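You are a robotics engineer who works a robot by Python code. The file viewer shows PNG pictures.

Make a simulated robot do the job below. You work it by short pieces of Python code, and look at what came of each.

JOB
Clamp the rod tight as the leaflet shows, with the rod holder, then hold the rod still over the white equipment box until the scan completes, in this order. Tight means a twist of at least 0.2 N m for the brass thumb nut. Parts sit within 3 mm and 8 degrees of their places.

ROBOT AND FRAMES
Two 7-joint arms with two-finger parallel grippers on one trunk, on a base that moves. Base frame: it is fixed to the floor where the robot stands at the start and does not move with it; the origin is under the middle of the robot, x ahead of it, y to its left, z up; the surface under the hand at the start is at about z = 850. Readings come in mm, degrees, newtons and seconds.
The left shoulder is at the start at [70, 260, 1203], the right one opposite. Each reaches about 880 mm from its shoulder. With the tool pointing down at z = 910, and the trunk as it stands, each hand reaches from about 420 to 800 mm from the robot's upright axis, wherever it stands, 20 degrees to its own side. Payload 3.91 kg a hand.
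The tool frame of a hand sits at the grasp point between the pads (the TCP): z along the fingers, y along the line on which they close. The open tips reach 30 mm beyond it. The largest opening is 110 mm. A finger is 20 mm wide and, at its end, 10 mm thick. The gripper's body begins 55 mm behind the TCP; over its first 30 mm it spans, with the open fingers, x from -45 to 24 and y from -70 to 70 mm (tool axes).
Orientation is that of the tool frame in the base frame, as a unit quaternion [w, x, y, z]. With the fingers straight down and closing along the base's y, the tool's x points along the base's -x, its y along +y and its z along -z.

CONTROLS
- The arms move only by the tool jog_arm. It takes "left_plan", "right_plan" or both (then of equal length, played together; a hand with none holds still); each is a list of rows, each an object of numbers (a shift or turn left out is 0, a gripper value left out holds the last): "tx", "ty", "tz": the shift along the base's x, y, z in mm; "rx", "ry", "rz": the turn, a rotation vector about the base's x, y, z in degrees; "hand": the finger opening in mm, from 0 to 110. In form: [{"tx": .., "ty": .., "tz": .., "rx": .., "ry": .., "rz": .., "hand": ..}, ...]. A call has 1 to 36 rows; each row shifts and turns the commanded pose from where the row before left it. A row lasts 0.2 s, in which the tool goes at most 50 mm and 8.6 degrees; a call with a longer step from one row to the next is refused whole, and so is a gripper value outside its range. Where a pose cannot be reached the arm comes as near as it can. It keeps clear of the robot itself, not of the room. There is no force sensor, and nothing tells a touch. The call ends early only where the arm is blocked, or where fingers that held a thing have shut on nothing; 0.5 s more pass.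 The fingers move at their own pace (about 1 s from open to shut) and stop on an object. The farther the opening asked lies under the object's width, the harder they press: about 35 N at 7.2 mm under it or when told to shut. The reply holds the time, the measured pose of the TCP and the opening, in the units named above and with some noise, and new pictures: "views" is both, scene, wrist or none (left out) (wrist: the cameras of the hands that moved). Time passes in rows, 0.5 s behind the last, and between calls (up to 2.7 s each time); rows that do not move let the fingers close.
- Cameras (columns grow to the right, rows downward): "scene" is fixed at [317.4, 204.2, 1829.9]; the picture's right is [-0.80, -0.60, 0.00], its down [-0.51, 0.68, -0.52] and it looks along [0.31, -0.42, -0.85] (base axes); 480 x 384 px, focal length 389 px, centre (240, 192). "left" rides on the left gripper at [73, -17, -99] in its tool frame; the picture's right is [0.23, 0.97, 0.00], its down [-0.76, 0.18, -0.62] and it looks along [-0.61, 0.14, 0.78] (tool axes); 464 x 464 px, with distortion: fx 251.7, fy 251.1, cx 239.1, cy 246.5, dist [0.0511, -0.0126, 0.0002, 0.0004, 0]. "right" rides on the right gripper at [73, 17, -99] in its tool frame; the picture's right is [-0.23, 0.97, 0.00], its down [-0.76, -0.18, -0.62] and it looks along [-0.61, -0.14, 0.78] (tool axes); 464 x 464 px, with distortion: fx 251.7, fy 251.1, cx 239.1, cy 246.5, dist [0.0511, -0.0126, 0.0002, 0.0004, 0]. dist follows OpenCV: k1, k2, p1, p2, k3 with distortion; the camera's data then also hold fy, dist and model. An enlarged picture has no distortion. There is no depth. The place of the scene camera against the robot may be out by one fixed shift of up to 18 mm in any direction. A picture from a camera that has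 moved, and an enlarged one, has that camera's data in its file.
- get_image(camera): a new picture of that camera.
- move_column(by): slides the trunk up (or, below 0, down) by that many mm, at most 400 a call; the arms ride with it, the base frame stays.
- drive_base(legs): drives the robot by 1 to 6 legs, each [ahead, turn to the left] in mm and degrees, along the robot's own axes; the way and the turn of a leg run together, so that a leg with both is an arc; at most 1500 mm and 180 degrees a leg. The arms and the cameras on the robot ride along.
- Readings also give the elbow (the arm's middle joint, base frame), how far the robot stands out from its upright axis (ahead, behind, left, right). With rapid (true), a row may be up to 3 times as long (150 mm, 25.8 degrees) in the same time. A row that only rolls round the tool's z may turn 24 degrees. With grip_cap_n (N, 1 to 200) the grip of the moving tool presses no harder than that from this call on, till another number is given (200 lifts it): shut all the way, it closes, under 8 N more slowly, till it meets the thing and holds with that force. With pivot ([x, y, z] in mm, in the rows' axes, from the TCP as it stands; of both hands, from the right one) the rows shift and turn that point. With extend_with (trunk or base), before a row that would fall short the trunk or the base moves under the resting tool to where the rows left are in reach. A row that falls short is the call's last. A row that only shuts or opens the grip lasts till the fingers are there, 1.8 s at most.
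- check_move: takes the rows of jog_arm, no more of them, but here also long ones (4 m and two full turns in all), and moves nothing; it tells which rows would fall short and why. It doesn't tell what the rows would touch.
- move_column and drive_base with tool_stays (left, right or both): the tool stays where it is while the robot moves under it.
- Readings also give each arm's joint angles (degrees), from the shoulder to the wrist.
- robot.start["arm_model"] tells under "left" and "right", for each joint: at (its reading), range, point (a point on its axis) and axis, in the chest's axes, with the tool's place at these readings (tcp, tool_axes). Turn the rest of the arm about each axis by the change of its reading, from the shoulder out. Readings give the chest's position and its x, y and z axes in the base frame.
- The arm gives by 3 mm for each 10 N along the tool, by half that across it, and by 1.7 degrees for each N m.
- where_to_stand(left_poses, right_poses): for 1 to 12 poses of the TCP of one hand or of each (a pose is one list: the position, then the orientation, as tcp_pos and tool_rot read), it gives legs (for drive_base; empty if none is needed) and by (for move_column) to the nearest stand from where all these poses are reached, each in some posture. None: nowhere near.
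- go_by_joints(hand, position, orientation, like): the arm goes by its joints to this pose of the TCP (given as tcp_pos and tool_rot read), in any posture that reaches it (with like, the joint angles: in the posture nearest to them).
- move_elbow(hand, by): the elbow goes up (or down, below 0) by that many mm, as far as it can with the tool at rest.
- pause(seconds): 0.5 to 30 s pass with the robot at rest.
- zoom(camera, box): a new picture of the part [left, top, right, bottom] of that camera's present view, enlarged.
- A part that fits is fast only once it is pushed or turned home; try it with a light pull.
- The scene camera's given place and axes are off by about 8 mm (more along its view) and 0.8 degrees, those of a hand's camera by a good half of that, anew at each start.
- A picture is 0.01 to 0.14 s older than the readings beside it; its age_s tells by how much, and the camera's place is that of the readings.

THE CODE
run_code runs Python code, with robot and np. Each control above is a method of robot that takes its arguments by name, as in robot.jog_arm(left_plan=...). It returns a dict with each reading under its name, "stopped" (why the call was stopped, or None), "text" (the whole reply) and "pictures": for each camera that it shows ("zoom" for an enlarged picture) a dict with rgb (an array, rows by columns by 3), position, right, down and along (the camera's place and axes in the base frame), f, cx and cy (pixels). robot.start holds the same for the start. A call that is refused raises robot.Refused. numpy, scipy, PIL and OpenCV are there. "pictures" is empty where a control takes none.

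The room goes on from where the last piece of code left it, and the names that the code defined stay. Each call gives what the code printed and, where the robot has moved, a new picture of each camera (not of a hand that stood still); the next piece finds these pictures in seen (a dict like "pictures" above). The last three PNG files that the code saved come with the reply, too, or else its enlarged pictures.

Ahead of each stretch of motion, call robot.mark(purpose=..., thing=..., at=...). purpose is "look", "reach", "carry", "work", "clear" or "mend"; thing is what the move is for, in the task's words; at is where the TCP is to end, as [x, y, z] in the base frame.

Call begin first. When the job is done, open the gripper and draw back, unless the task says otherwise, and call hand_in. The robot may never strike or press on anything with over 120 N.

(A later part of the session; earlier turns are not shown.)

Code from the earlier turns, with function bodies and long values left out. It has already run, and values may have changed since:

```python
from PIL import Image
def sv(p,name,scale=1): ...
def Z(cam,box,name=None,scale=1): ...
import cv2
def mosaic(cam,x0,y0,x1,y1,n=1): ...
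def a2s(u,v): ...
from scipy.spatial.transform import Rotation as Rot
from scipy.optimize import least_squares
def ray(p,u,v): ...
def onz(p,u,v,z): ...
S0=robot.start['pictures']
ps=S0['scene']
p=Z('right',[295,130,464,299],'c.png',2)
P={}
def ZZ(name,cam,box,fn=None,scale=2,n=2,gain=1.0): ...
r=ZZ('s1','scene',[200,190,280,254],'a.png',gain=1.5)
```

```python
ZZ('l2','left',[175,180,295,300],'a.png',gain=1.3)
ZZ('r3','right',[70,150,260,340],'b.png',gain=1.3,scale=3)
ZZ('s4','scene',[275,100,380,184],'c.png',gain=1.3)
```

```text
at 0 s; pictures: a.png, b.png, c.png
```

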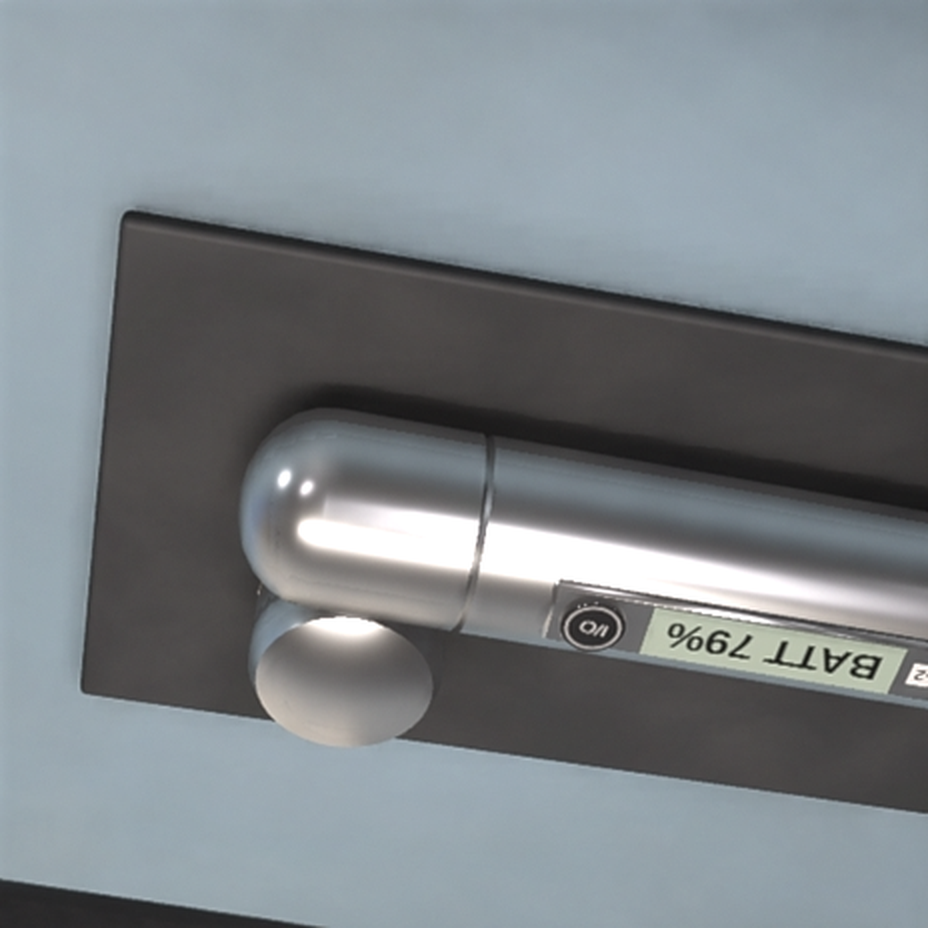

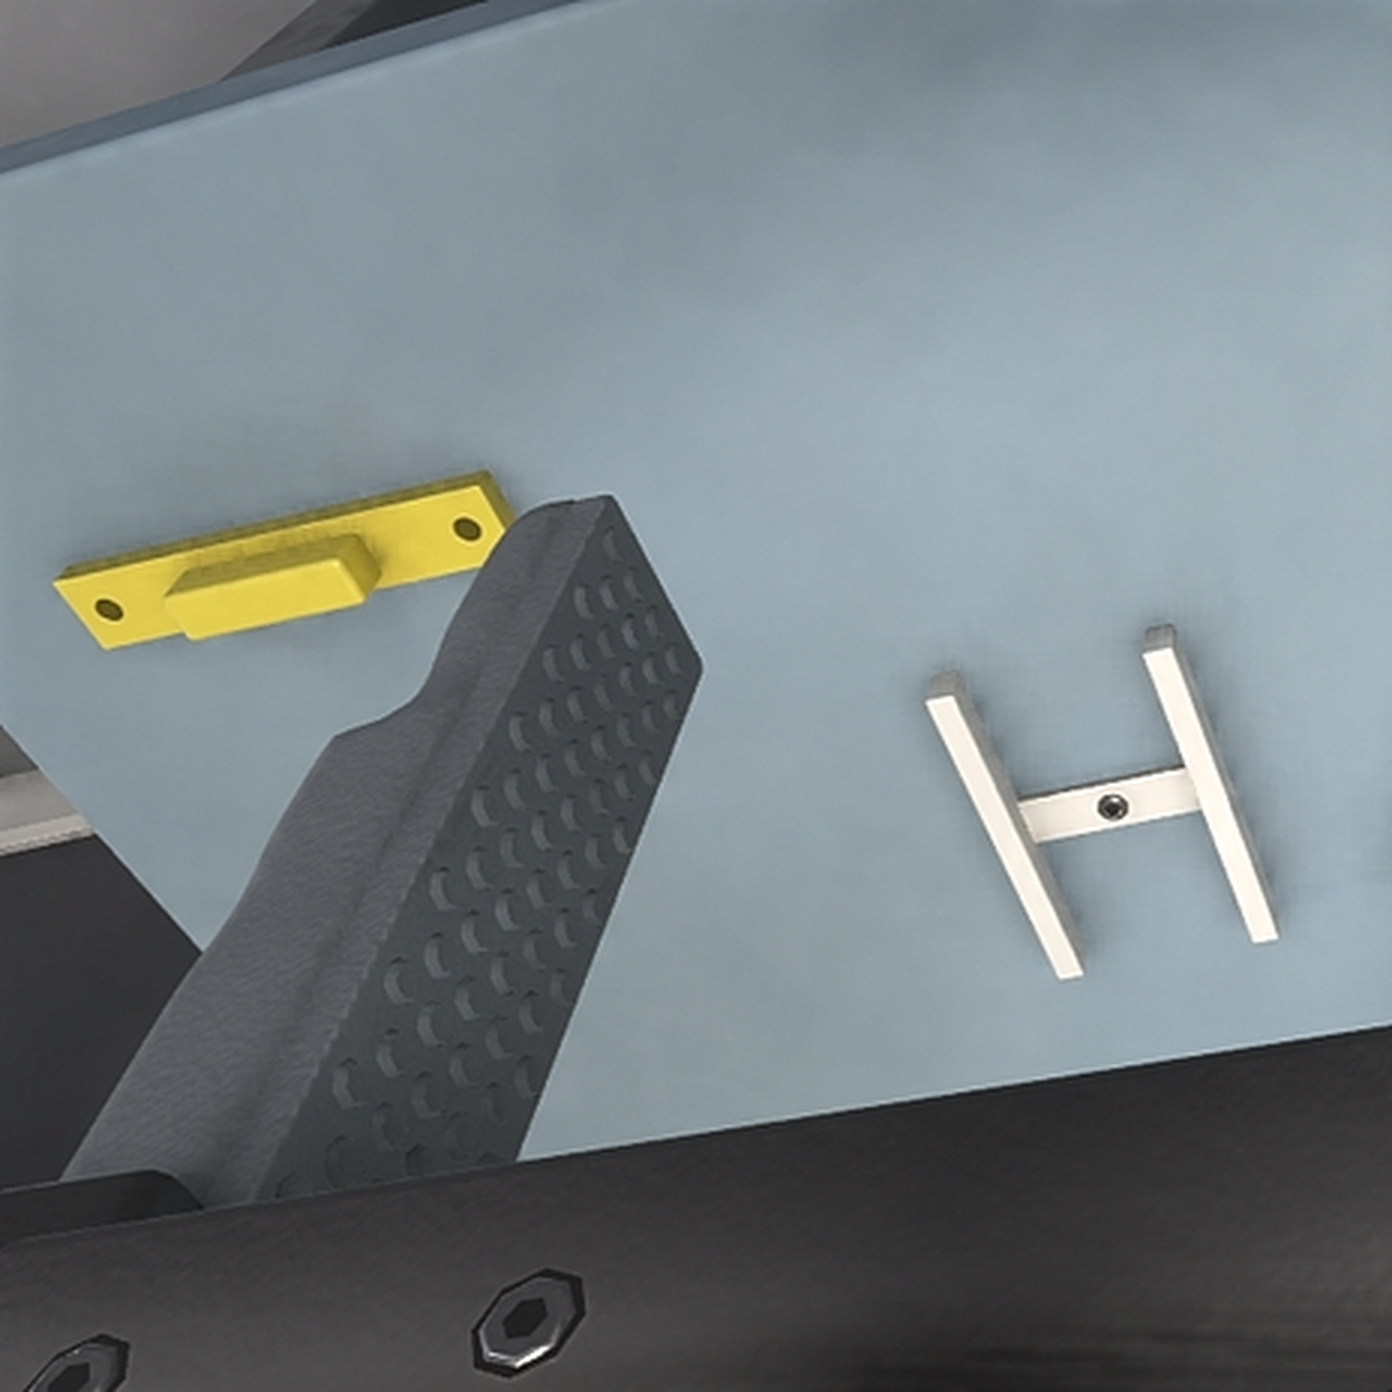

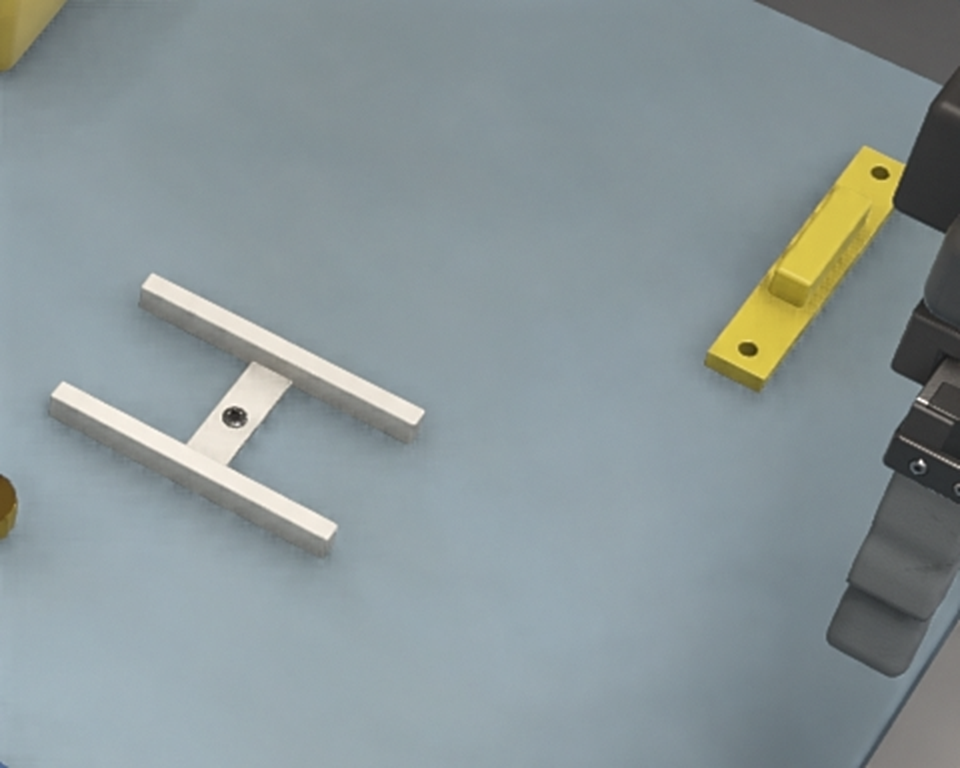

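```python
OBS=[]
def add(pic,sig=2.0,**kw):
    for n,uv in kw.items():
        OBS[:]=[o for o in OBS if not(o[0]==pic and o[1]==n)]
        OBS.append((pic,n,uv[0],uv[1],sig))
add('s1',plFT=(75,397),plNT=(498,670),pN_NT=(544,503),pN_NH=(596,438),pN_FT=(481,462),pN_bNT=(544,587),sN=(541,404),sF=(274,240),pF_FT=(224,301),pF_NT=(288,343),pF_NH=(340,279),pF_cNT=(302,357),pF_cNH=(354,293),pF_bNT=(308,437),pN_cFT=(465,462))
add('l1',plNT=(730,211),plFT=(759,796),pN_NH=(297,377),pN_NT=(454,400),pN_FT=(468,499),pN_bNT=(571,206),pN_bNH=(427,184),sN=(316,542),pF_cNH=(367,713),pF_cNT=(509,732),pF_NH=(360,754),pF_NT=(502,772),pF_FT=(511,851),pF_bNT=(603,547))
add('r2',plNT=(668,187),pN_NH=(514,444),pN_NT=(686,409),pN_bNT=(494,242),pN_bNH=(338,277),sN=(692,570))
add('r1',plNH=(510,209),plFH=(577,683),nut1=(161,700),qN=(834,413),qN_NH=(757,355),qN_NT=(869,333),hole=(766,506))
add('s2',plNH=(779,529),plFH=(372,298),nut1=(634,110),qN=(660,487),qF=(299,284),qN_NH=(698,502),qN_NT=(656,553),hole=(410,478))
add('s3',sig=3,matNH=(886,389),matFH=(377,42),btn=(358,606),lens=(377,330))
add('l2',sig=3,matNH=(122,217),matFH=(81,692),btn=(594,628),lens=(344,682))
add('r3',y1=(109,609),y2=(467,529),Hs=(1113,808),H1=(926,700),H2=(1060,979),H3=(1174,646),H4=(1278,938))
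add('s4',y1=(880,173),y2=(748,349),Hs=(234,416),H1=(425,411),H2=(151,274),H3=(326,542),H4=(50,396))
CAL={c:np.zeros(6) for c in ['scene','left','right']}
def campose(p,cal=None):
    cal=CAL[p['cam']] if cal is None else cal
    R=np.array([p['right'],p['down'],p['along']],float).T
    return np.array(p['position'])+R@cal[:3], R@Rot.from_rotvec(np.radians(cal[3:])).as_matrix()
def proj(pic,X,cal=None):
    p=P[pic] if isinstance(pic,str) else pic
    o,R=campose(p,cal); q=(np.asarray(X,float)-o)@R
    return np.stack([q[...,0]/q[...,2]*p['f']+p['cx'],q[...,1]/q[...,2]*p['f']+p['cy']],-1)*p['scale']
def cray(pic,u,v):
    p=P[pic]; o,R=campose(p); s=p['scale']
    d=R@np.array([(u/s-p['cx'])/p['f'],(v/s-p['cy'])/p['f'],1]); return o,d/np.linalg.norm(d)
def at(pic,u,v,z):
    o,d=cray(pic,u,v); return o+d*(z-o[2])/d[2]
def tri(*obs):
    A=np.zeros((3,3));b=np.zeros(3);rs=[cray(*o) for o in obs]
    for o,d in rs:
        Mx=np.eye(3)-np.outer(d,d);A+=Mx;b+=Mx@o
    X=np.linalg.solve(A,b); return X,[round(float(np.linalg.norm(np.cross(X-o,d))),2) for o,d in rs]
SAMEZ=[['plNT','plFT','plNH','plFH','pN_bNT','pN_bNH','pF_bNT','hole'],['pN_NT','pN_NH','pN_FT','pF_FT','pF_NT','pF_NH'],['sN','sF'],['qN','qF'],['y1','y2'],['H1','H2','H3','H4'],['matNH','matFH'],['pN_cFT','pF_cNT','pF_cNH']]
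VERT=[('pN_NT','pN_bNT'),('pN_NH','pN_bNH'),('pF_cNT','pF_bNT')]
PT={}
EXTRA=[]
def BA(verbose=True):
    names=sorted({o[1] for o in OBS})
    for n in names:
        if n not in PT:
            o=[o for o in OBS if o[1]==n][0]; PT[n]=at(o[0],o[2],o[3],870)
    cams=list(CAL)
    # per-pose small error for hand cams
    key=lambda p:(p['cam'],)+tuple(np.round(np.array(p['position'])/1).astype(int))
    poses=sorted({key(P[o[0]]) for o in OBS if P[o[0]]['cam']!='scene'})
    x0=np.concatenate([CAL[c] for c in cams]+[np.zeros(6*len(poses))]+[PT[n] for n in names])
    bypic={}
    for o in OBS: bypic.setdefault(o[0],[]).append(o)
    off=18+6*len(poses)
    def f(x,det=False):
        cal={c:x[6*i:6*i+6] for i,c in enumerate(cams)}
        pe={k:x[18+6*i:24+6*i] for i,k in enumerate(poses)}
        pt={n:x[off+3*i:off+3+3*i] for i,n in enumerate(names)}
        r=[];D=[]
        for pic,os_ in bypic.items():
            p=P[pic]
            e=proj(p,np.array([pt[o[1]] for o in os_]),cal[p['cam']]+pe.get(key(p),0))-np.array([o[2:4] for o in os_])
            r.append((e/np.array([o[4] for o in os_])[:,None]).ravel())
            if det: D+=[(pic,o[1],ee) for o,ee in zip(os_,e)]
        for c in cams:
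            r.append(cal[c]/(np.array([12,12,14,.6,.6,.6]) if c=='scene' else np.array([3,3,3,.35,.35,.35])))
        for k in poses: r.append(pe[k]/np.array([.3,.3,.3,.06,.06,.06]))
        for g in SAMEZ:
            z=np.array([pt[n][2] for n in g if n in pt]); 
            if len(z): r.append((z-z.mean())/0.15)
        for a,b in VERT: r.append((pt[a]-pt[b])[:2]/0.2)
        for fn in EXTRA: r.append(np.atleast_1d(fn(pt,cal)))
        if det: return cal,pt,D,pe
        return np.concatenate(r)
    s=least_squares(f,x0,loss='soft_l1',f_scale=2.0)
    cal,pt,D,pe=f(s.x,True)
    CAL.update(cal);PT.update(pt)
    sd=np.sqrt(np.diag(np.linalg.pinv(s.jac.T@s.jac)))
    print('cost',s.cost,'n',len(s.fun)-len(x0))
    for i,c in enumerate(cams): print(c,cal[c],'+-',sd[6*i:6*i+6])
    for d in D:
        if np.abs(d[2]).max()>5: print('bad',d)
    if verbose:
        for i,n in enumerate(names):
            if verbose is True or n in verbose: print(n,pt[n],sd[off+3*i:off+3+3*i])
BA()
```

```text
cost 15.279560772154756 n 74
scene [-2.34 -2.86 25.41  0.6  -0.71 -0.1 ] +- [5.35 4.71 8.54 0.23 0.25 0.24]
left [ 1.34 -1.08  2.48  0.22  0.09 -0.06] +- [2.92 2.41 2.61 0.21 0.24 0.24]
right [-1.18  1.58 -3.08  0.09 -0.44 -0.12] +- [2.97 2.46 2.69 0.2  0.26 0.21]
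H1 [ 597.73 -560.61  863.93] [4.51 5.1  5.42]
H2 [ 705.3  -556.52  863.92] [5.64 5.21 5.42]
H3 [ 595.35 -493.82  863.92] [4.39 4.35 5.42]
H4 [ 702.93 -490.64  863.92] [5.53 4.5  5.42]
Hs [ 650.5  -525.64  856.83] [5.06 4.82 5.62]
btn [572.56  42.16 906.22] [4.2  4.08 5.05]
hole [ 678.28 -318.5   860.71] [5.03 3.1  5.34]
lens [608.61  -4.65 896.59] [4.5  3.72 5.13]
matFH [663.05 -63.1  857.73] [5.03 3.4  5.51]
matNH [526.89 -68.07 857.72] [3.66 3.17 5.51]
nut1 [ 695.69 -438.    868.52] [5.33 3.96 5.35]
pF_FT [ 680.75 -161.68  904.03] [5.03 2.88 4.84]
pF_NH [ 664.33 -181.43  904.07] [4.84 2.81 4.84]
pF_NT [ 663.53 -162.05  904.07] [4.84 2.84 4.84]
pF_bNT [ 659.94 -162.37  860.67] [4.81 2.86 5.34]
pF_cNH [ 660.67 -181.88  899.97] [4.81 2.81 4.92]
pF_cNT [ 659.94 -162.4   899.98] [4.81 2.85 4.91]
pN_FT [ 611.8  -164.01  904.05] [4.29 2.74 4.84]
pN_NH [ 595.59 -184.08  903.98] [4.13 2.68 4.84]
pN_NT [ 594.83 -164.62  904.06] [4.13 2.72 4.84]
pN_bNH [ 595.61 -183.96  860.73] [4.14 2.69 5.34]
pN_bNT [ 594.82 -164.53  860.77] [4.14 2.73 5.34]
pN_cFT [ 615.71 -163.72  899.97] [4.35 2.79 4.92]
plFH [ 717.43 -356.13  860.7 ] [5.48 3.4  5.34]
plFT [ 709.56 -138.82  860.71] [5.37 3.05 5.34]
plNH [ 598.97 -360.54  860.69] [4.23 3.17 5.33]
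plNT [ 591.17 -143.15  860.64] [4.13 2.81 5.34]
qF [ 711.24 -317.57  914.98] [5.35 3.14 4.72]
qN [ 610.99 -321.37  914.98] [4.28 2.91 4.72]
qN_NH [ 605.64 -330.12  903.64] [4.24 2.95 4.83]
qN_NT [ 605.29 -312.69  903.66] [4.23 2.86 4.83]
sF [ 673.52 -171.52  925.25] [4.93 2.86 4.61]
sN [ 602.83 -174.11  925.25] [4.16 2.69 4.61]
y1 [ 525.18 -751.15  862.26] [4.57 8.47 6.51]
y2 [ 523.85 -651.97  862.26] [4.36 6.84 6.51]
at 0 s; pictures: none, as the robot has not moved
```

```python
def tile(names,fn,cols=2,gain=2.0,scale=2):
    ims=[cv2.resize(np.clip(P[n]['rgb']*gain,0,255).astype('uint8'),None,fx=scale,fy=scale,interpolation=cv2.INTER_CUBIC) for n in names]
    rows=[np.hstack(ims[i:i+cols]) for i in range(0,len(ims),cols)]
    Image.fromarray(np.vstack(rows)).save(fn)
ZZ('lf1','left',[50,155,140,245]);ZZ('lf2','left',[290,200,380,290])
ZZ('rf1','right',[90,200,180,290]);ZZ('rf2','right',[320,160,410,250])
tile(['lf1','lf2'],'a.png',gain=1.7);tile(['rf1','rf2'],'b.png',gain=1.7)
ZZ('s5','scene',[345,115,425,179],'c.png',gain=1.7)
```

```text
at 0 s; pictures: a.png, b.png, c.png
```

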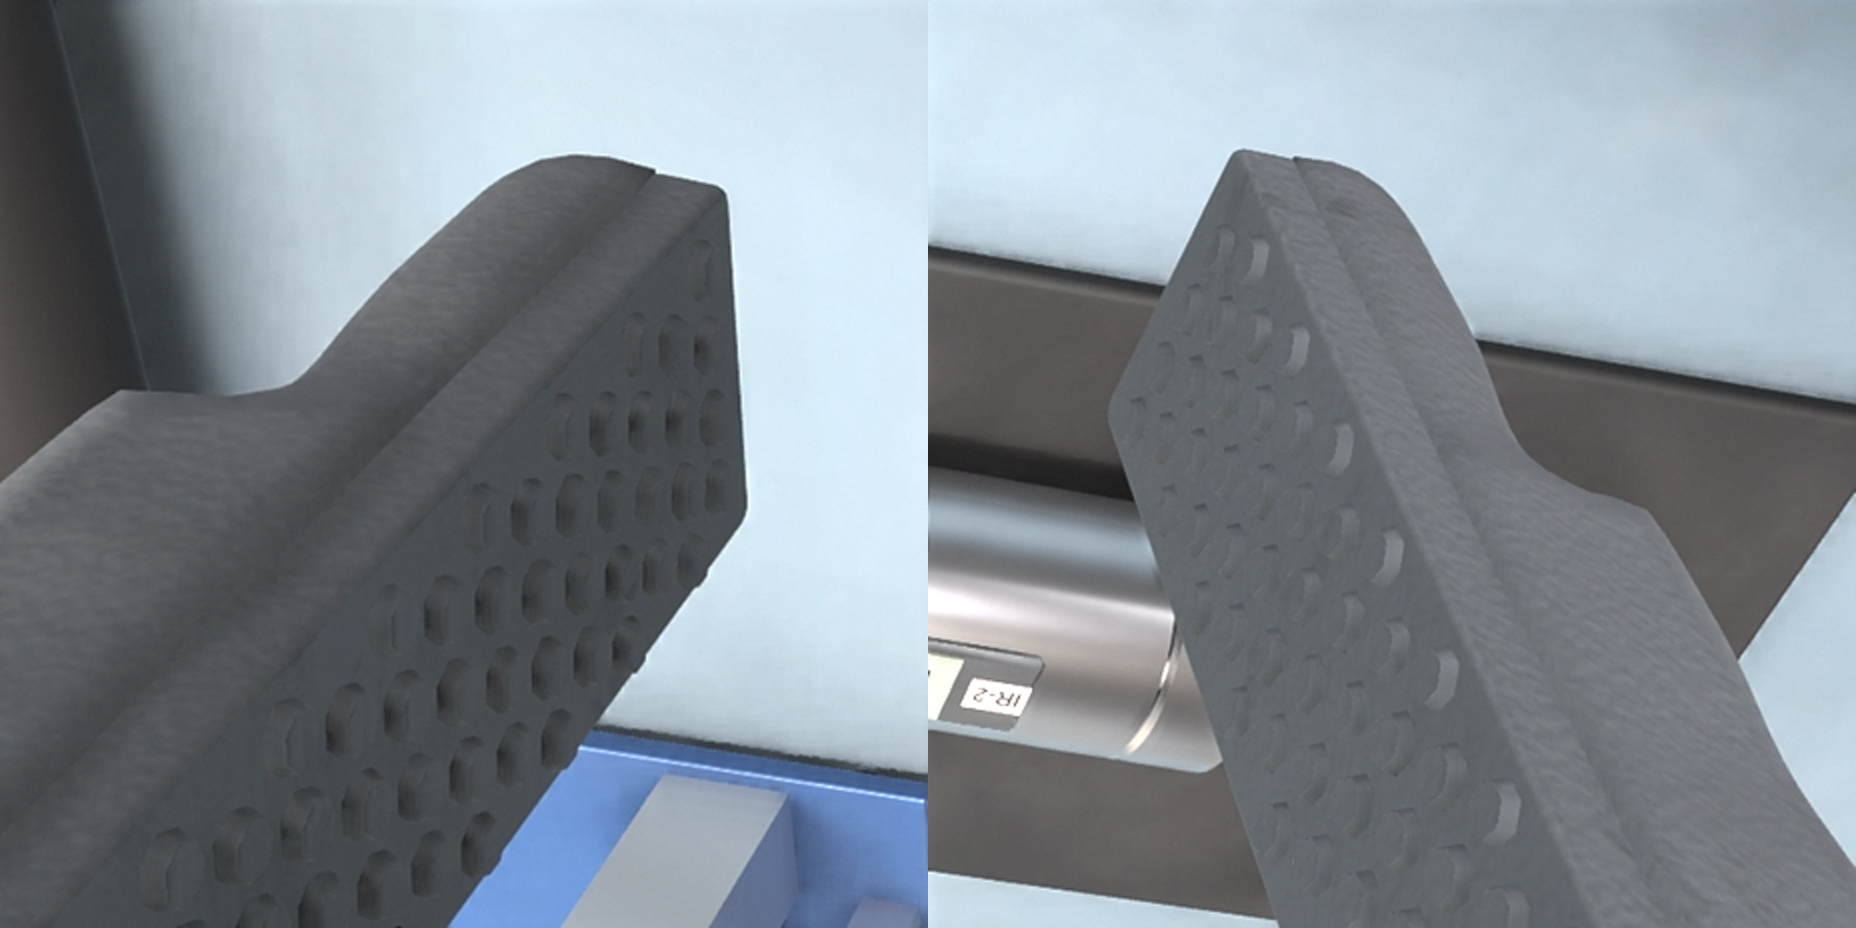

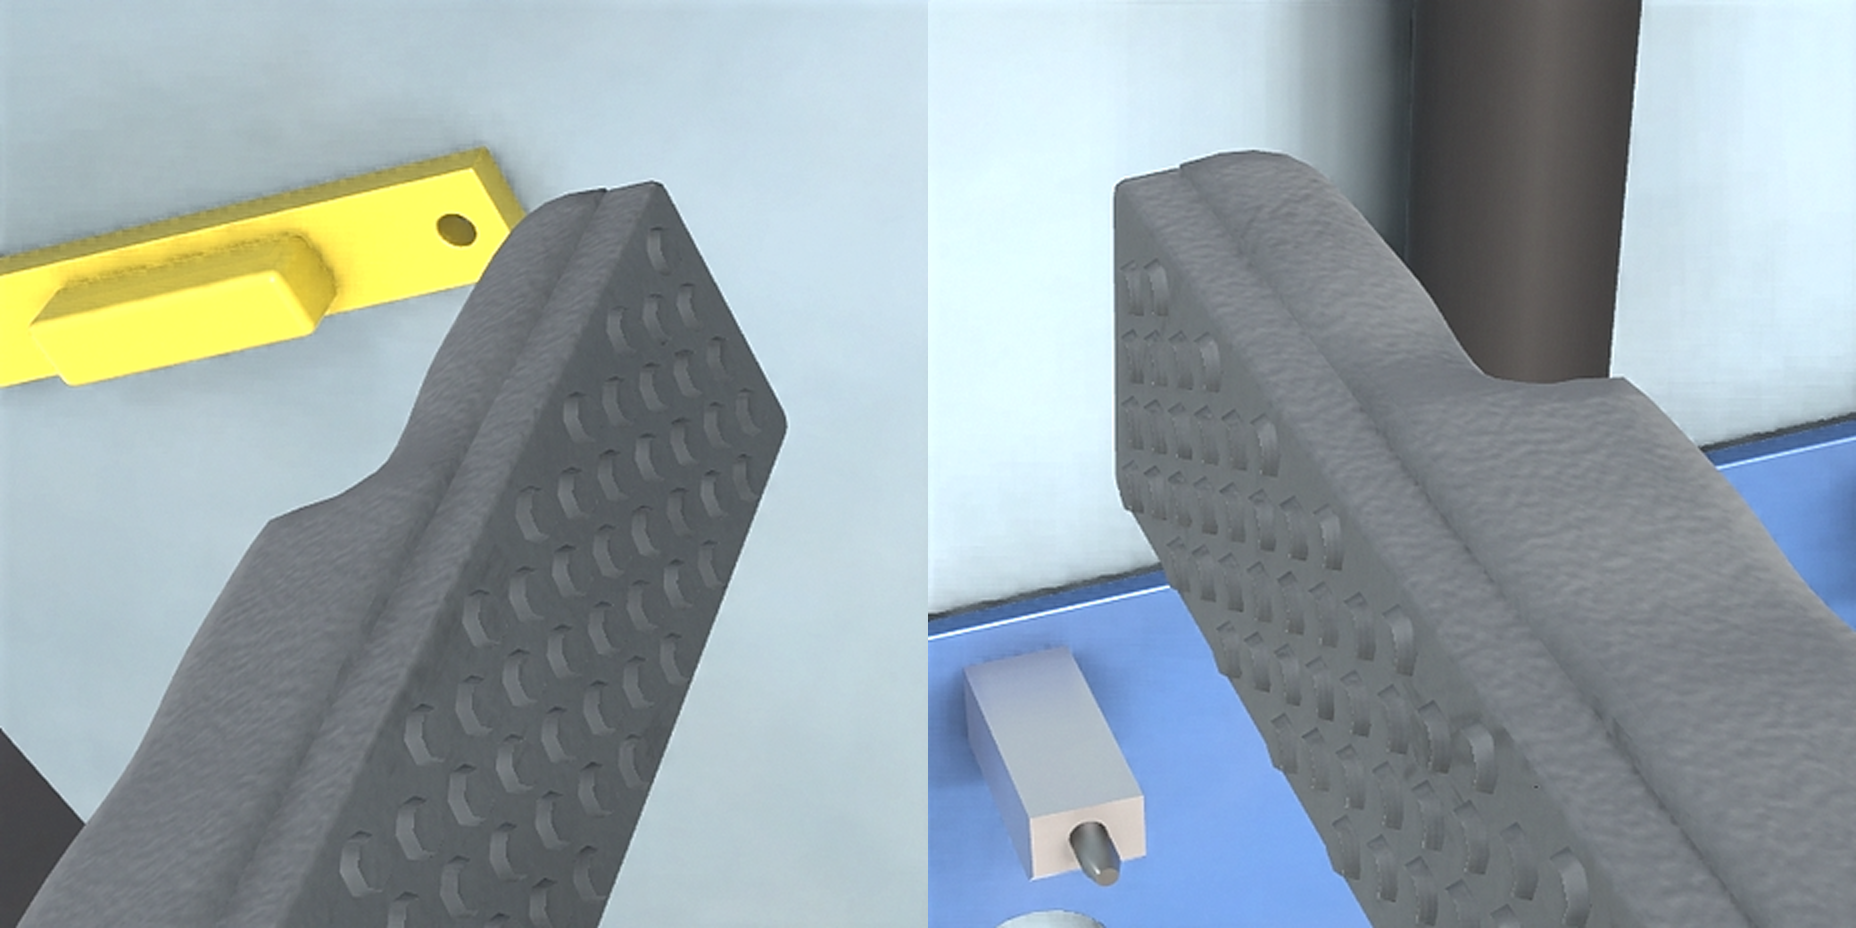

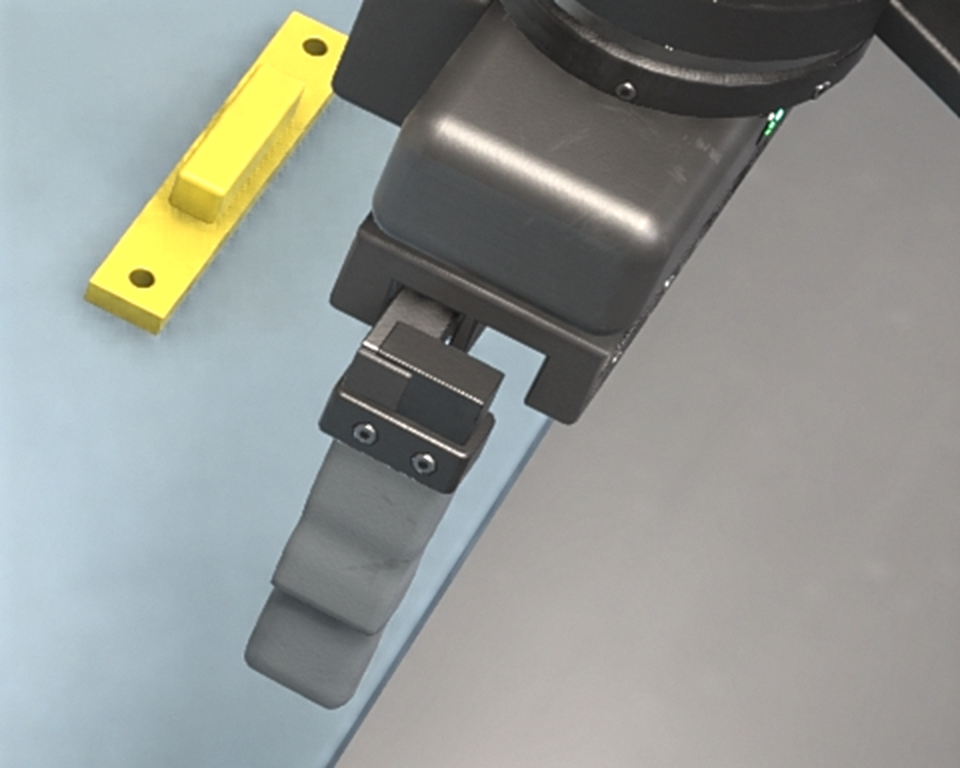

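```python
for i in range(3):
    r=robot.get_image(camera='left'); print(r['text'], r['pictures']['left']['position'])
r=robot.check_move(left_plan=[dict(tx=170,ty=100,tz=-100,rz=90)]); print(r['text']); print(r.keys())
r=robot.check_move(left_plan=[dict(tx=170,ty=100,tz=-100,rz=-90)]); print(r['text'])
def q2R(q): return Rot.from_quat([q[1],q[2],q[3],q[0]]).as_matrix()
for h in ['left','right']:
    p=S0[h];R=q2R(robot.start[h+'_tool_rot'])
    print(h,R.T@(p['position']-np.array(robot.start[h+'_tcp_pos'])),(R.T@np.array([p['right'],p['down'],p['along']]).T).T.round(4).tolist())
```

```text
taken [ 314.2  -41.3 1211.7]
taken [ 314.2  -41.3 1211.7]
taken [ 314.2  -41.3 1211.7]
every row is in reach
dict_keys(['stopped', 'text', 'every row is in reach', 'pictures'])
left hand would fall short: row 1 (row 1: joint 3, 7 at its end (1 is at the shoulder); short by 158.0 mm and 64.0 degrees; another posture of the arm reaches the last pose; with extend_with the robot looks for a place from which the rows are in reach)
left [ 72.7  -15.9  -99.37] [[0.2263, 0.974, -0.0026], [-0.7616, 0.1753, -0.6239], [-0.6072, 0.1433, 0.7815]]
right [ 72.1   17.7  -99.54] [[-0.2282, 0.9736, -0.0], [-0.7625, -0.1787, -0.6218], [-0.6054, -0.1419, 0.7831]]
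at 0 s; pictures: scene
```

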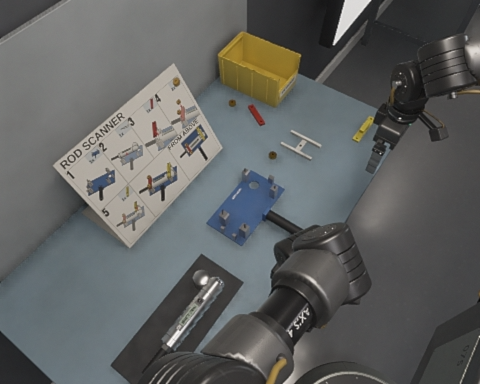

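```python
def mount(h):
    s=-1 if h=='left' else 1
    a=np.radians(13.15)*s; t=np.arcsin(0.6234)
    right=np.array([-np.sin(a),np.cos(a),0]); rad=np.array([np.cos(a),np.sin(a),0])
    along=-rad*np.sin(t)+np.array([0,0,np.cos(t)]); down=np.cross(along,right)
    return np.array([72.7,17*s,-99.3]),np.array([right,down,along]).T
def toolpose(p):
    p=P[p] if isinstance(p,str) else p
    t,Rm=mount(p['cam']); R=np.array([p['right'],p['down'],p['along']],float).T@Rm.T
    U,_,V=np.linalg.svd(R);R=U@V
    return np.array(p['position'])-R@t,R
def t2w(pic,x):
    o,R=toolpose(pic); return o+np.asarray(x,float)@R.T
def w2t(pic,x):
    o,R=toolpose(pic); return (np.asarray(x,float)-o)@R
def at_t(pic,u,v,val,ax=2):
    o,d=cray(pic,u,v); T,R=toolpose(pic); o=(o-T)@R; d=d@R
    return o+d*(val-o[ax])/d[ax]
FO=[('lf1',725,187,1,-1,110),('lf1',748,513,-1,-1,110),('lf2',309,147,1,1,110),('lf2',177,412,-1,1,110),('rf1',659,180,1,-1,110),('rf1',789,424,-1,-1,110),('rf2',186,183,1,1,110),('rf2',188,490,-1,1,110)]
print(toolpose('lf1'),toolpose('rf1'))
sv_=dict(CAL)
for c in CAL: CAL[c]=np.zeros(6)
for o in FO: print(o,at_t(o[0],o[1],o[2],30))
CAL.update(sv_)
def fing(pt,cal):
    return np.concatenate([(proj(p,t2w(p,[10*sx,w/2*sy,30]),cal[P[p]['cam']])-[u,v])/6 for p,u,v,sx,sy,w in FO])
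EXTRA[:]=[fing]
BA(); print(fing(PT,CAL)*6)
print(proj('s5',t2w('rf1',[[10,65,30],[-10,65,30],[10,55,30],[-10,55,30]])))
```

```text
(array([ 386.92,  -24.31, 1112.41]), array([[-1.,  0., -0.],
       [ 0.,  1.,  0.],
       [ 0.,  0., -1.]])) (array([ 402.29, -429.3 , 1135.89]), array([[-1.,  0.,  0.],
       [ 0.,  1.,  0.],
       [-0.,  0., -1.]]))
('lf1', 725, 187, 1, -1, 110) [  6.5 -65.3  30. ]
('lf1', 748, 513, -1, -1, 110) [-12.86 -65.06  30.  ]
('lf2', 309, 147, 1, 1, 110) [ 7.04 47.18 30.  ]
('lf2', 177, 412, -1, 1, 110) [-12.66  47.22  30.  ]
('rf1', 659, 180, 1, -1, 110) [  5.5  -50.62  30.  ]
('rf1', 789, 424, -1, -1, 110) [-12.9  -50.39  30.  ]
('rf2', 186, 183, 1, 1, 110) [ 6.26 55.31 30.  ]
('rf2', 188, 490, -1, 1, 110) [-12.47  55.54  30.  ]
cost 25.077229158351745 n 90
scene [-9.4   1.4  10.19  0.7  -0.55  0.18] +- [4.05 3.92 3.63 0.2  0.22 0.16]
left [ 9.53 -0.63  2.45  0.2  -0.12  0.17] +- [0.61 0.54 0.44 0.19 0.2  0.14]
right [-1.49 -1.37 -7.4   0.02 -0.63  0.15] +- [0.65 0.53 0.49 0.18 0.21 0.12]
H1 [ 598.2  -564.38  858.1 ] [1.89 1.98 2.43]
H2 [ 708.04 -560.92  858.1 ] [2.45 2.11 2.43]
H3 [ 596.16 -496.21  858.1 ] [1.8  1.6  2.43]
H4 [ 705.99 -493.66  858.1 ] [2.35 1.76 2.43]
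Hs [ 652.28 -529.04  850.86] [2.24 1.94 2.74]
btn [575.9   50.16 901.28] [1.93 1.43 2.45]
hole [ 681.58 -317.81  855.18] [1.9  1.14 2.21]
lens [612.31   2.3  891.55] [2.04 1.31 2.49]
matFH [667.4  -57.53 852.1 ] [2.23 1.31 2.59]
matNH [528.78 -61.78 852.1 ] [1.53 1.11 2.59]
nut1 [ 698.75 -439.82  863.02] [2.13 1.49 2.38]
pF_FT [ 684.81 -157.92  899.26] [1.91 1.06 1.95]
pF_NH [ 667.99 -177.92  899.31] [1.82 1.05 1.95]
pF_NT [ 667.27 -158.19  899.31] [1.83 1.03 1.95]
pF_bNT [ 663.66 -158.52  855.14] [1.82 1.04 2.21]
pF_cNH [ 664.3  -178.38  895.08] [1.83 1.05 2.04]
pF_cNT [ 663.67 -158.56  895.09] [1.81 1.03 2.03]
pN_FT [ 614.61 -159.88  899.29] [1.58 0.94 1.95]
pN_NH [ 598.01 -180.21  899.22] [1.49 0.92 1.94]
pN_NT [ 597.33 -160.39  899.3 ] [1.5  0.92 1.94]
pN_bNH [ 598.04 -180.1   855.19] [1.51 0.94 2.2 ]
pN_bNT [ 597.33 -160.31  855.24] [1.52 0.94 2.2 ]
pN_cFT [ 618.62 -159.64  895.09] [1.64 1.06 2.04]
plFH [ 721.31 -356.42  855.17] [2.11 1.3  2.21]
plFT [ 714.3  -134.86  855.18] [2.1  1.17 2.21]
plNH [ 600.44 -360.2   855.15] [1.54 1.07 2.2 ]
plNT [ 593.73 -138.53  855.12] [1.56 0.97 2.21]
qF [ 715.14 -317.05  910.28] [2.   1.25 1.91]
qN [ 612.99 -320.3   910.28] [1.51 0.92 1.89]
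qN_NH [ 607.51 -329.2   898.7 ] [1.51 0.93 1.94]
qN_NT [ 607.23 -311.41  898.75] [1.5  0.92 1.93]
sF [ 677.39 -167.88  920.9 ] [1.87 1.13 1.84]
sN [ 605.4  -170.08  920.9 ] [1.46 0.9  1.83]
y1 [ 523.44 -759.27  855.37] [2.51 4.79 4.23]
y2 [ 522.66 -657.83  855.37] [2.37 3.63 4.22]
[ 3.14 -7.45  0.13  9.67  0.34 -4.57 -3.44  5.69 -2.59 -6.47  2.07  5.01  0.43 -5.04 -0.46  5.27]
[[349.99 707.2 ]
 [252.43 654.7 ]
 [374.53 671.82]
 [277.25 619.83]]
at 0 s; pictures: none, as the robot has not moved
```

```python
ZZ('s6','scene',[210,80,290,144],'a.png',gain=1.5)
ZZ('s7','scene',[135,305,215,369],'b.png',gain=1.5)
ZZ('s8','scene',[320,256,480,384],'c.png',gain=1.5)
for n in ['scene','left','right']:
    ZZ('w0'+n,n,[0,0,480,384] if n=='scene' else [0,0,464,464],scale=1,n=1)
print(P['w0right']['f'],P['w0right']['cx'])
o1,d1=ray(S0['scene'],333.7,45);o2,d2=ray(S0['right'],48,311)
t=np.linalg.lstsq(np.array([d1,-d2]).T,o2-o1,rcond=None)[0];print(o1+t[0]*d1,o2+t[1]*d2)
```

```text
259.3 238.9
[  842.56 -1169.17   731.5 ] [  846.58 -1158.51   720.1 ]
at 0 s; pictures: a.png, b.png, c.png
```

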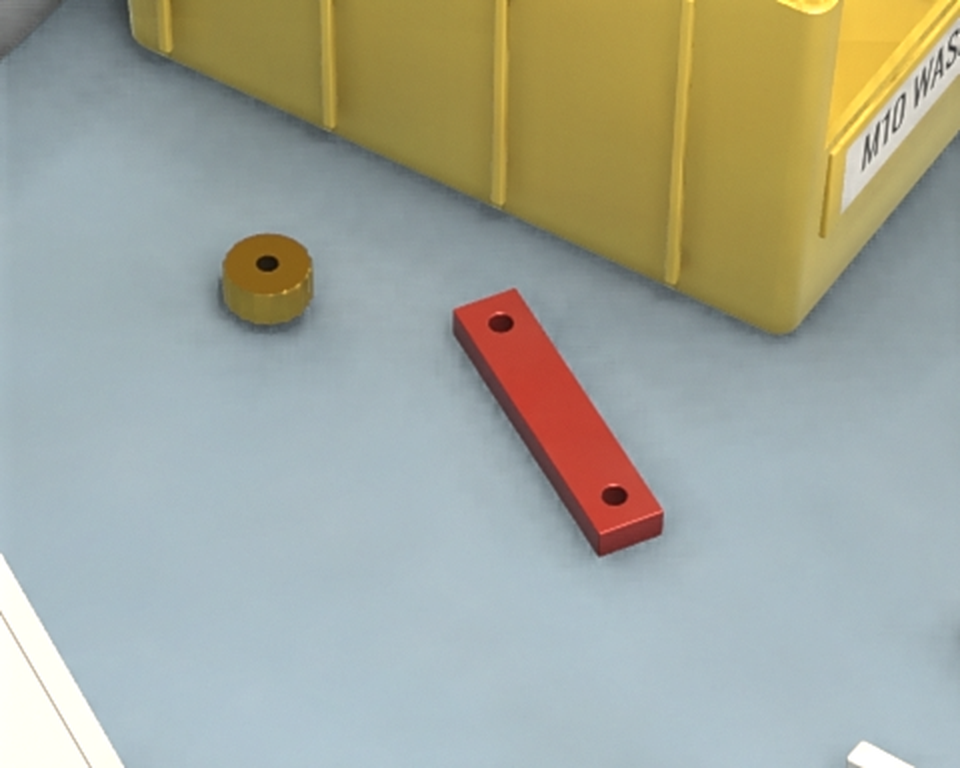

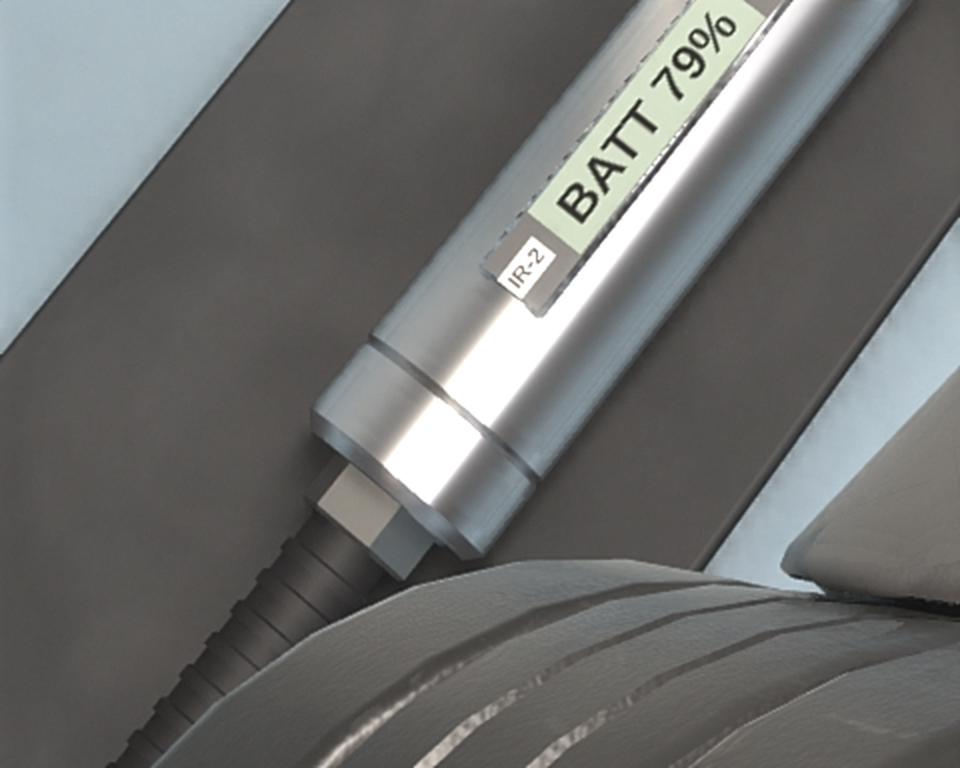

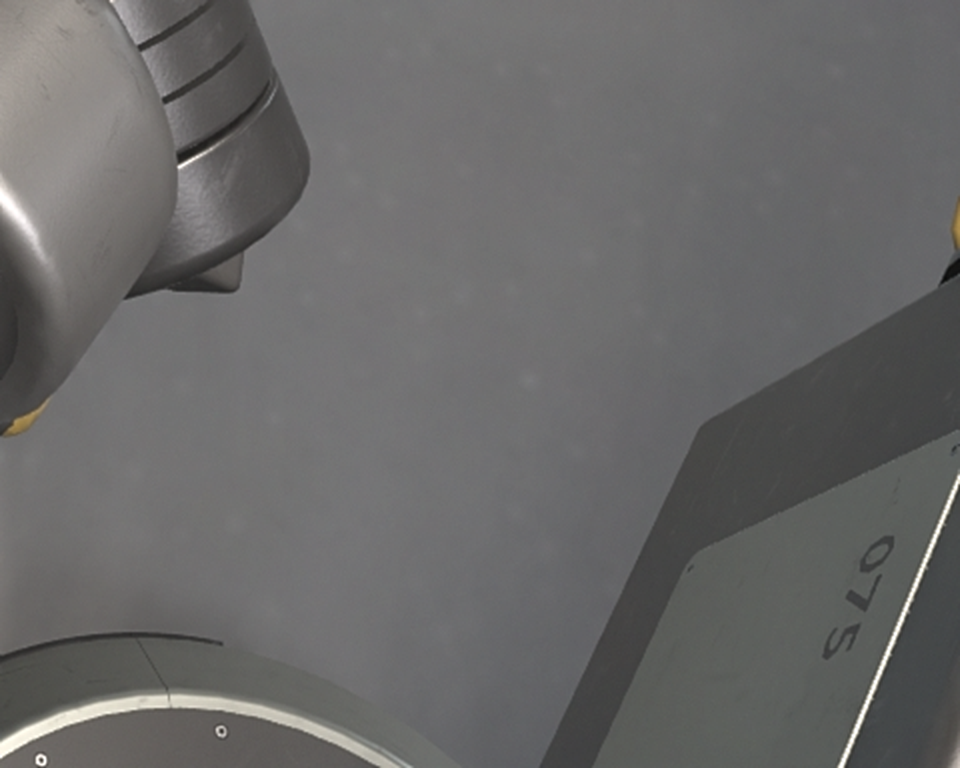

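```python
def fing(pt,cal):
    return np.concatenate([(proj(p,t2w(p,[9.65*sx,w/2*sy,30]),cal[P[p]['cam']])-[u,v])/5 for p,u,v,sx,sy,w in FO])
def scf(pt,cal):
    return (proj('s5',t2w('rf1',[0,64,29]),cal['scene'])-[293,685])/8
EXTRA[:]=[fing,scf]
add('s7',ir=(526,267)); add('lf2',ir=(997-928,697))
BA(['ir','btn','Hs','plNT','sN','sF'])
print('nut2',at('s6',267,263,863))
r1,r2=at('s6',501,322,858),at('s6',614,495,858);print('red',r1,r2,np.linalg.norm(r1-r2),np.degrees(np.arctan2(*(r1-r2)[1::-1])))
print([at('s6',*q,858) for q in [(453,311),(516,289),(663,511),(601,534)]])
print('bin',at('s6',785,335,850),at('s6',140,42,850))
print('rod edges',at('s7',369,339,876),at('s7',543,478,876),at('s3',372,464,876),at('s3',539,600,876))
print('tail',at('s7',311,428,876),at('s7',470,563,876),'head',at('s3',603,338,876),at('l2',240,510,876))
print('l2 edges',at('l2',490,434,876),at('l2',457,630,876))
print('stops',at('s1',305,447,882),at('s1',443,538,882),at('s1',444,575,855.3),at('s1',309,488,855.3),at('s2',575,447,855.3),at('s2',627,476,855.3))
print('table edge',at('s4',863,766,850),at('r3',0,180,850),at('r3',600,10,850))
P['S']=dict(S0['scene'],cam='scene',scale=3)
print('leaf',at('S',390,743,850),at('S',668,443,850),'top',[ (at('S',160,497,z),at('S',522,190,z)) for z in (1050,1100,1130)])
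print('bintop',[at('S',655,163,z) for z in (950,970,990)])
def quat(yaw,R=None):
    R=Rot.from_euler('z',yaw,degrees=True)*Rot.from_quat([0,1,0,0]) if R is None else Rot.from_matrix(R)
    q=R.as_quat();return [float(q[3]),float(q[0]),float(q[1]),float(q[2])]
print(robot.where_to_stand(left_poses=[[575,80,885]+quat(90),[641,-245,890]+quat(90)],right_poses=[[940,-545,882]+quat(0),[840,-550,882]+quat(-30),[641,-169,930]+quat(0),[523,-708,890]+quat(-90)])['text'])
```

```text
cost 22.478624254918795 n 93
scene [-9.37 -1.48  9.06  0.58 -0.53  0.24] +- [3.67 3.33 3.39 0.18 0.2  0.14]
left [ 9.78 -0.61  2.57  0.2  -0.21  0.15] +- [0.58 0.51 0.36 0.19 0.19 0.11]
right [-1.33 -1.34 -7.3   0.03 -0.69  0.2 ] +- [0.63 0.5  0.41 0.17 0.2  0.1 ]
Hs [ 651.79 -529.34  851.23] [2.14 1.9  2.69]
btn [576.51  49.79 900.8 ] [1.79 1.39 2.36]
ir [576.03 125.93 898.4 ] [1.7  1.72 2.  ]
plNT [ 593.93 -139.08  855.23] [1.49 0.91 2.17]
sF [ 677.71 -168.59  920.99] [1.78 1.02 1.8 ]
sN [ 605.61 -170.61  920.99] [1.39 0.82 1.79]
nut2 [ 935.75 -543.09  863.  ]
red [ 871.67 -567.92  858.  ] [ 808.45 -533.74  858.  ] 71.86599363675647 -28.400256124525935
[array([ 885.1 , -563.31,  858.  ]), array([ 875.77, -580.8 ,  858.  ]), array([ 794.27, -536.93,  858.  ]), array([ 803.12, -520.04,  858.  ])]
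bin [ 808.3  -618.02  850.  ] [1029.81 -602.85  850.  ]
rod edges [597.45 152.73 876.  ] [553.08 151.63 876.  ] [599.8   21.38 876.  ] [554.25  22.73 876.  ]
tail [595.17 171.69 876.  ] [554.02 171.5  876.  ] head [578.24 -28.45 876.  ] [581.92 -27.58 876.  ]
l2 edges [549.82  21.06 876.  ] [605.65  25.91 876.  ]
stops [ 654.12 -146.93  882.  ] [ 615.55 -147.46  882.  ] [ 617.89 -150.18  855.3 ] [ 656.13 -149.17  855.3 ] [ 654.   -350.27  855.3 ] [ 638.79 -350.86  855.3 ]
table edge [ 410.14 -528.55  850.  ] [ 417.65 -717.18  850.  ] [ 414.97 -571.97  850.  ]
leaf [835.09  44.53 850.  ] [ 846.34 -376.08  850.  ] top [(array([1040.51,   35.46, 1050.  ]), array([1052.61, -420.17, 1050.  ])), (array([ 994.45,   46.43, 1100.  ]), array([1005.77, -379.73, 1100.  ])), (array([ 966.82,   53.01, 1130.  ]), array([ 977.66, -355.46, 1130.  ]))]
bintop [array([1054.96, -624.41,  950.  ]), array([1038.31, -605.41,  970.  ]), array([1021.67, -586.4 ,  990.  ])]
legs: [[0.0, -31.0], [437.3, 0.0], [0.0, 46.0]]
by: 200.0
at 0 s; pictures: scene
```

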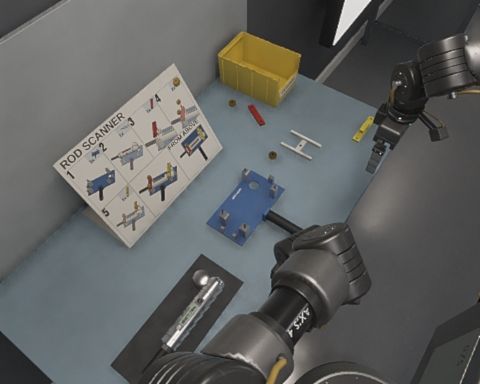

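```python
AM=robot.start['arm_model']
def rotm(a,t):
    a=a/np.linalg.norm(a);K=np.array([[0,-a[2],a[1]],[a[2],0,-a[0]],[-a[1],a[0],0]]);return np.eye(3)+np.sin(t)*K+(1-np.cos(t))*K@K
AMn={h:{k:np.array(v,float) for k,v in AM[h].items()} for h in AM}
def fk(h,q,full=False):
    m=AMn[h];R=np.eye(3);t=np.zeros(3);pts=[];axs=[]
    for i in range(7):
        p=m['point'][i];a=m['axis'][i]
        pts.append(R@p+t);axs.append(R@a)
        Ri=rotm(a,np.radians(q[i]-m['at'][i]));t=t+R@(p-Ri@p);R=R@Ri
    T=R@m['tcp']+t;RR=R@m['tool_axes'].T
    return (T,RR,np.array(pts),np.array(axs)) if full else (T,RR)
def Rdown(yaw): return Rot.from_euler('z',yaw,degrees=True).as_matrix()@np.diag([-1.,1,-1])
def ik(h,T,R,q0,base=(0,0,0),cz=1203,it=60,margin=2):
    Rb=Rot.from_euler('z',base[2],degrees=True).as_matrix()
    T=Rb.T@(np.array(T,float)-[base[0],base[1],cz]);R=Rb.T@R
    q=np.array(q0,float);lo,hi=AMn[h]['range'].T
    for k in range(it):
        t,r,pts,axs=fk(h,q,True)
        e=np.r_[T-t,200*Rot.from_matrix(R@r.T).as_rotvec()]
        if np.linalg.norm(e)<.05:break
        J=np.vstack([np.cross(axs,t-pts).T,200*axs.T])
        es=e*min(1,60/np.linalg.norm(e))
        for _ in range(3):
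            dq=np.degrees(J.T@np.linalg.solve(J@J.T+100*np.eye(6),es))
            bad=((q<=lo+margin+1e-6)&(dq<0))|((q>=hi-margin-1e-6)&(dq>0))
            if not bad.any():break
            J[:,bad]=0
        q=np.clip(q+dq,lo+margin,hi-margin)
    return q,float(np.linalg.norm(e))
for q4 in [2,10,20,30,40,60]:
    q=AMn['right']['at'].copy();q[3]=q4;_,_,pts,_=fk('right',q,True);print(q4,np.linalg.norm(pts[5]-pts[1]))
for lp,rp in [([],[[936,-543,882]+quat(0)]),([],[[840,-550,882]+quat(-28)]),([[641,-245,890]+quat(90)],[]),([],[[576,80,885]+quat(90),[641,-245,890]+quat(90)]),([],[[576,80,885]+quat(-90),[641,-245,890]+quat(-90)]),([[500,-252,890]+quat(0)],[]),([[500,-252,890]+quat(0)],[[936,-543,882]+quat(0),[641,-169,930]+quat(0),[523,-708,890]+quat(-90)]),([],[[936,-543,882]+quat(0),[641,-169,930]+quat(0),[523,-708,890]+quat(-90)])]:
    kw={}
    if lp: kw['left_poses']=lp
    if rp: kw['right_poses']=rp
    print([l[:3] for l in lp],[l[:3] for l in rp],robot.where_to_stand(**kw)['text'].replace('\n',' '))
```

```text
2 646.520201082116
10 648.5637740166854
20 646.8672614417663
30 640.4629674280826
40 629.4061870588541
60 593.7607069275307
[] [[936, -543, 882]] legs: [[0.0, -11.3], [382.4, 0.0], [0.0, 11.3]] by: 0.0
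[] [[840, -550, 882]] legs: [[0.0, -14.0], [309.2, 0.0], [0.0, 14.0]] by: 0.0
[[641, -245, 890]] [] legs: [[0.0, -45.0], [212.1, 0.0], [0.0, 45.0]] by: -100.0
[] [[576, 80, 885], [641, -245, 890]] legs: [[0.0, 45.0], [106.1, 0.0], [0.0, -45.0]] by: 0.0
[] [[576, 80, 885], [641, -245, 890]] legs: [[0.0, 45.0], [106.1, 0.0], [0.0, -45.0]] by: 0.0
[[500, -252, 890]] [] legs: [[0.0, -63.4], [167.7, 0.0], [0.0, 63.4]] by: 0.0
[[500, -252, 890]] [[936, -543, 882], [641, -169, 930], [523, -708, 890]] legs: [[0.0, -31.0], [437.3, 0.0], [0.0, 46.0]] by: 200.0
[] [[936, -543, 882], [641, -169, 930], [523, -708, 890]] legs: [[0.0, -26.6], [335.4, 0.0], [0.0, 41.6]] by: -100.0
at 0 s; pictures: scene
```

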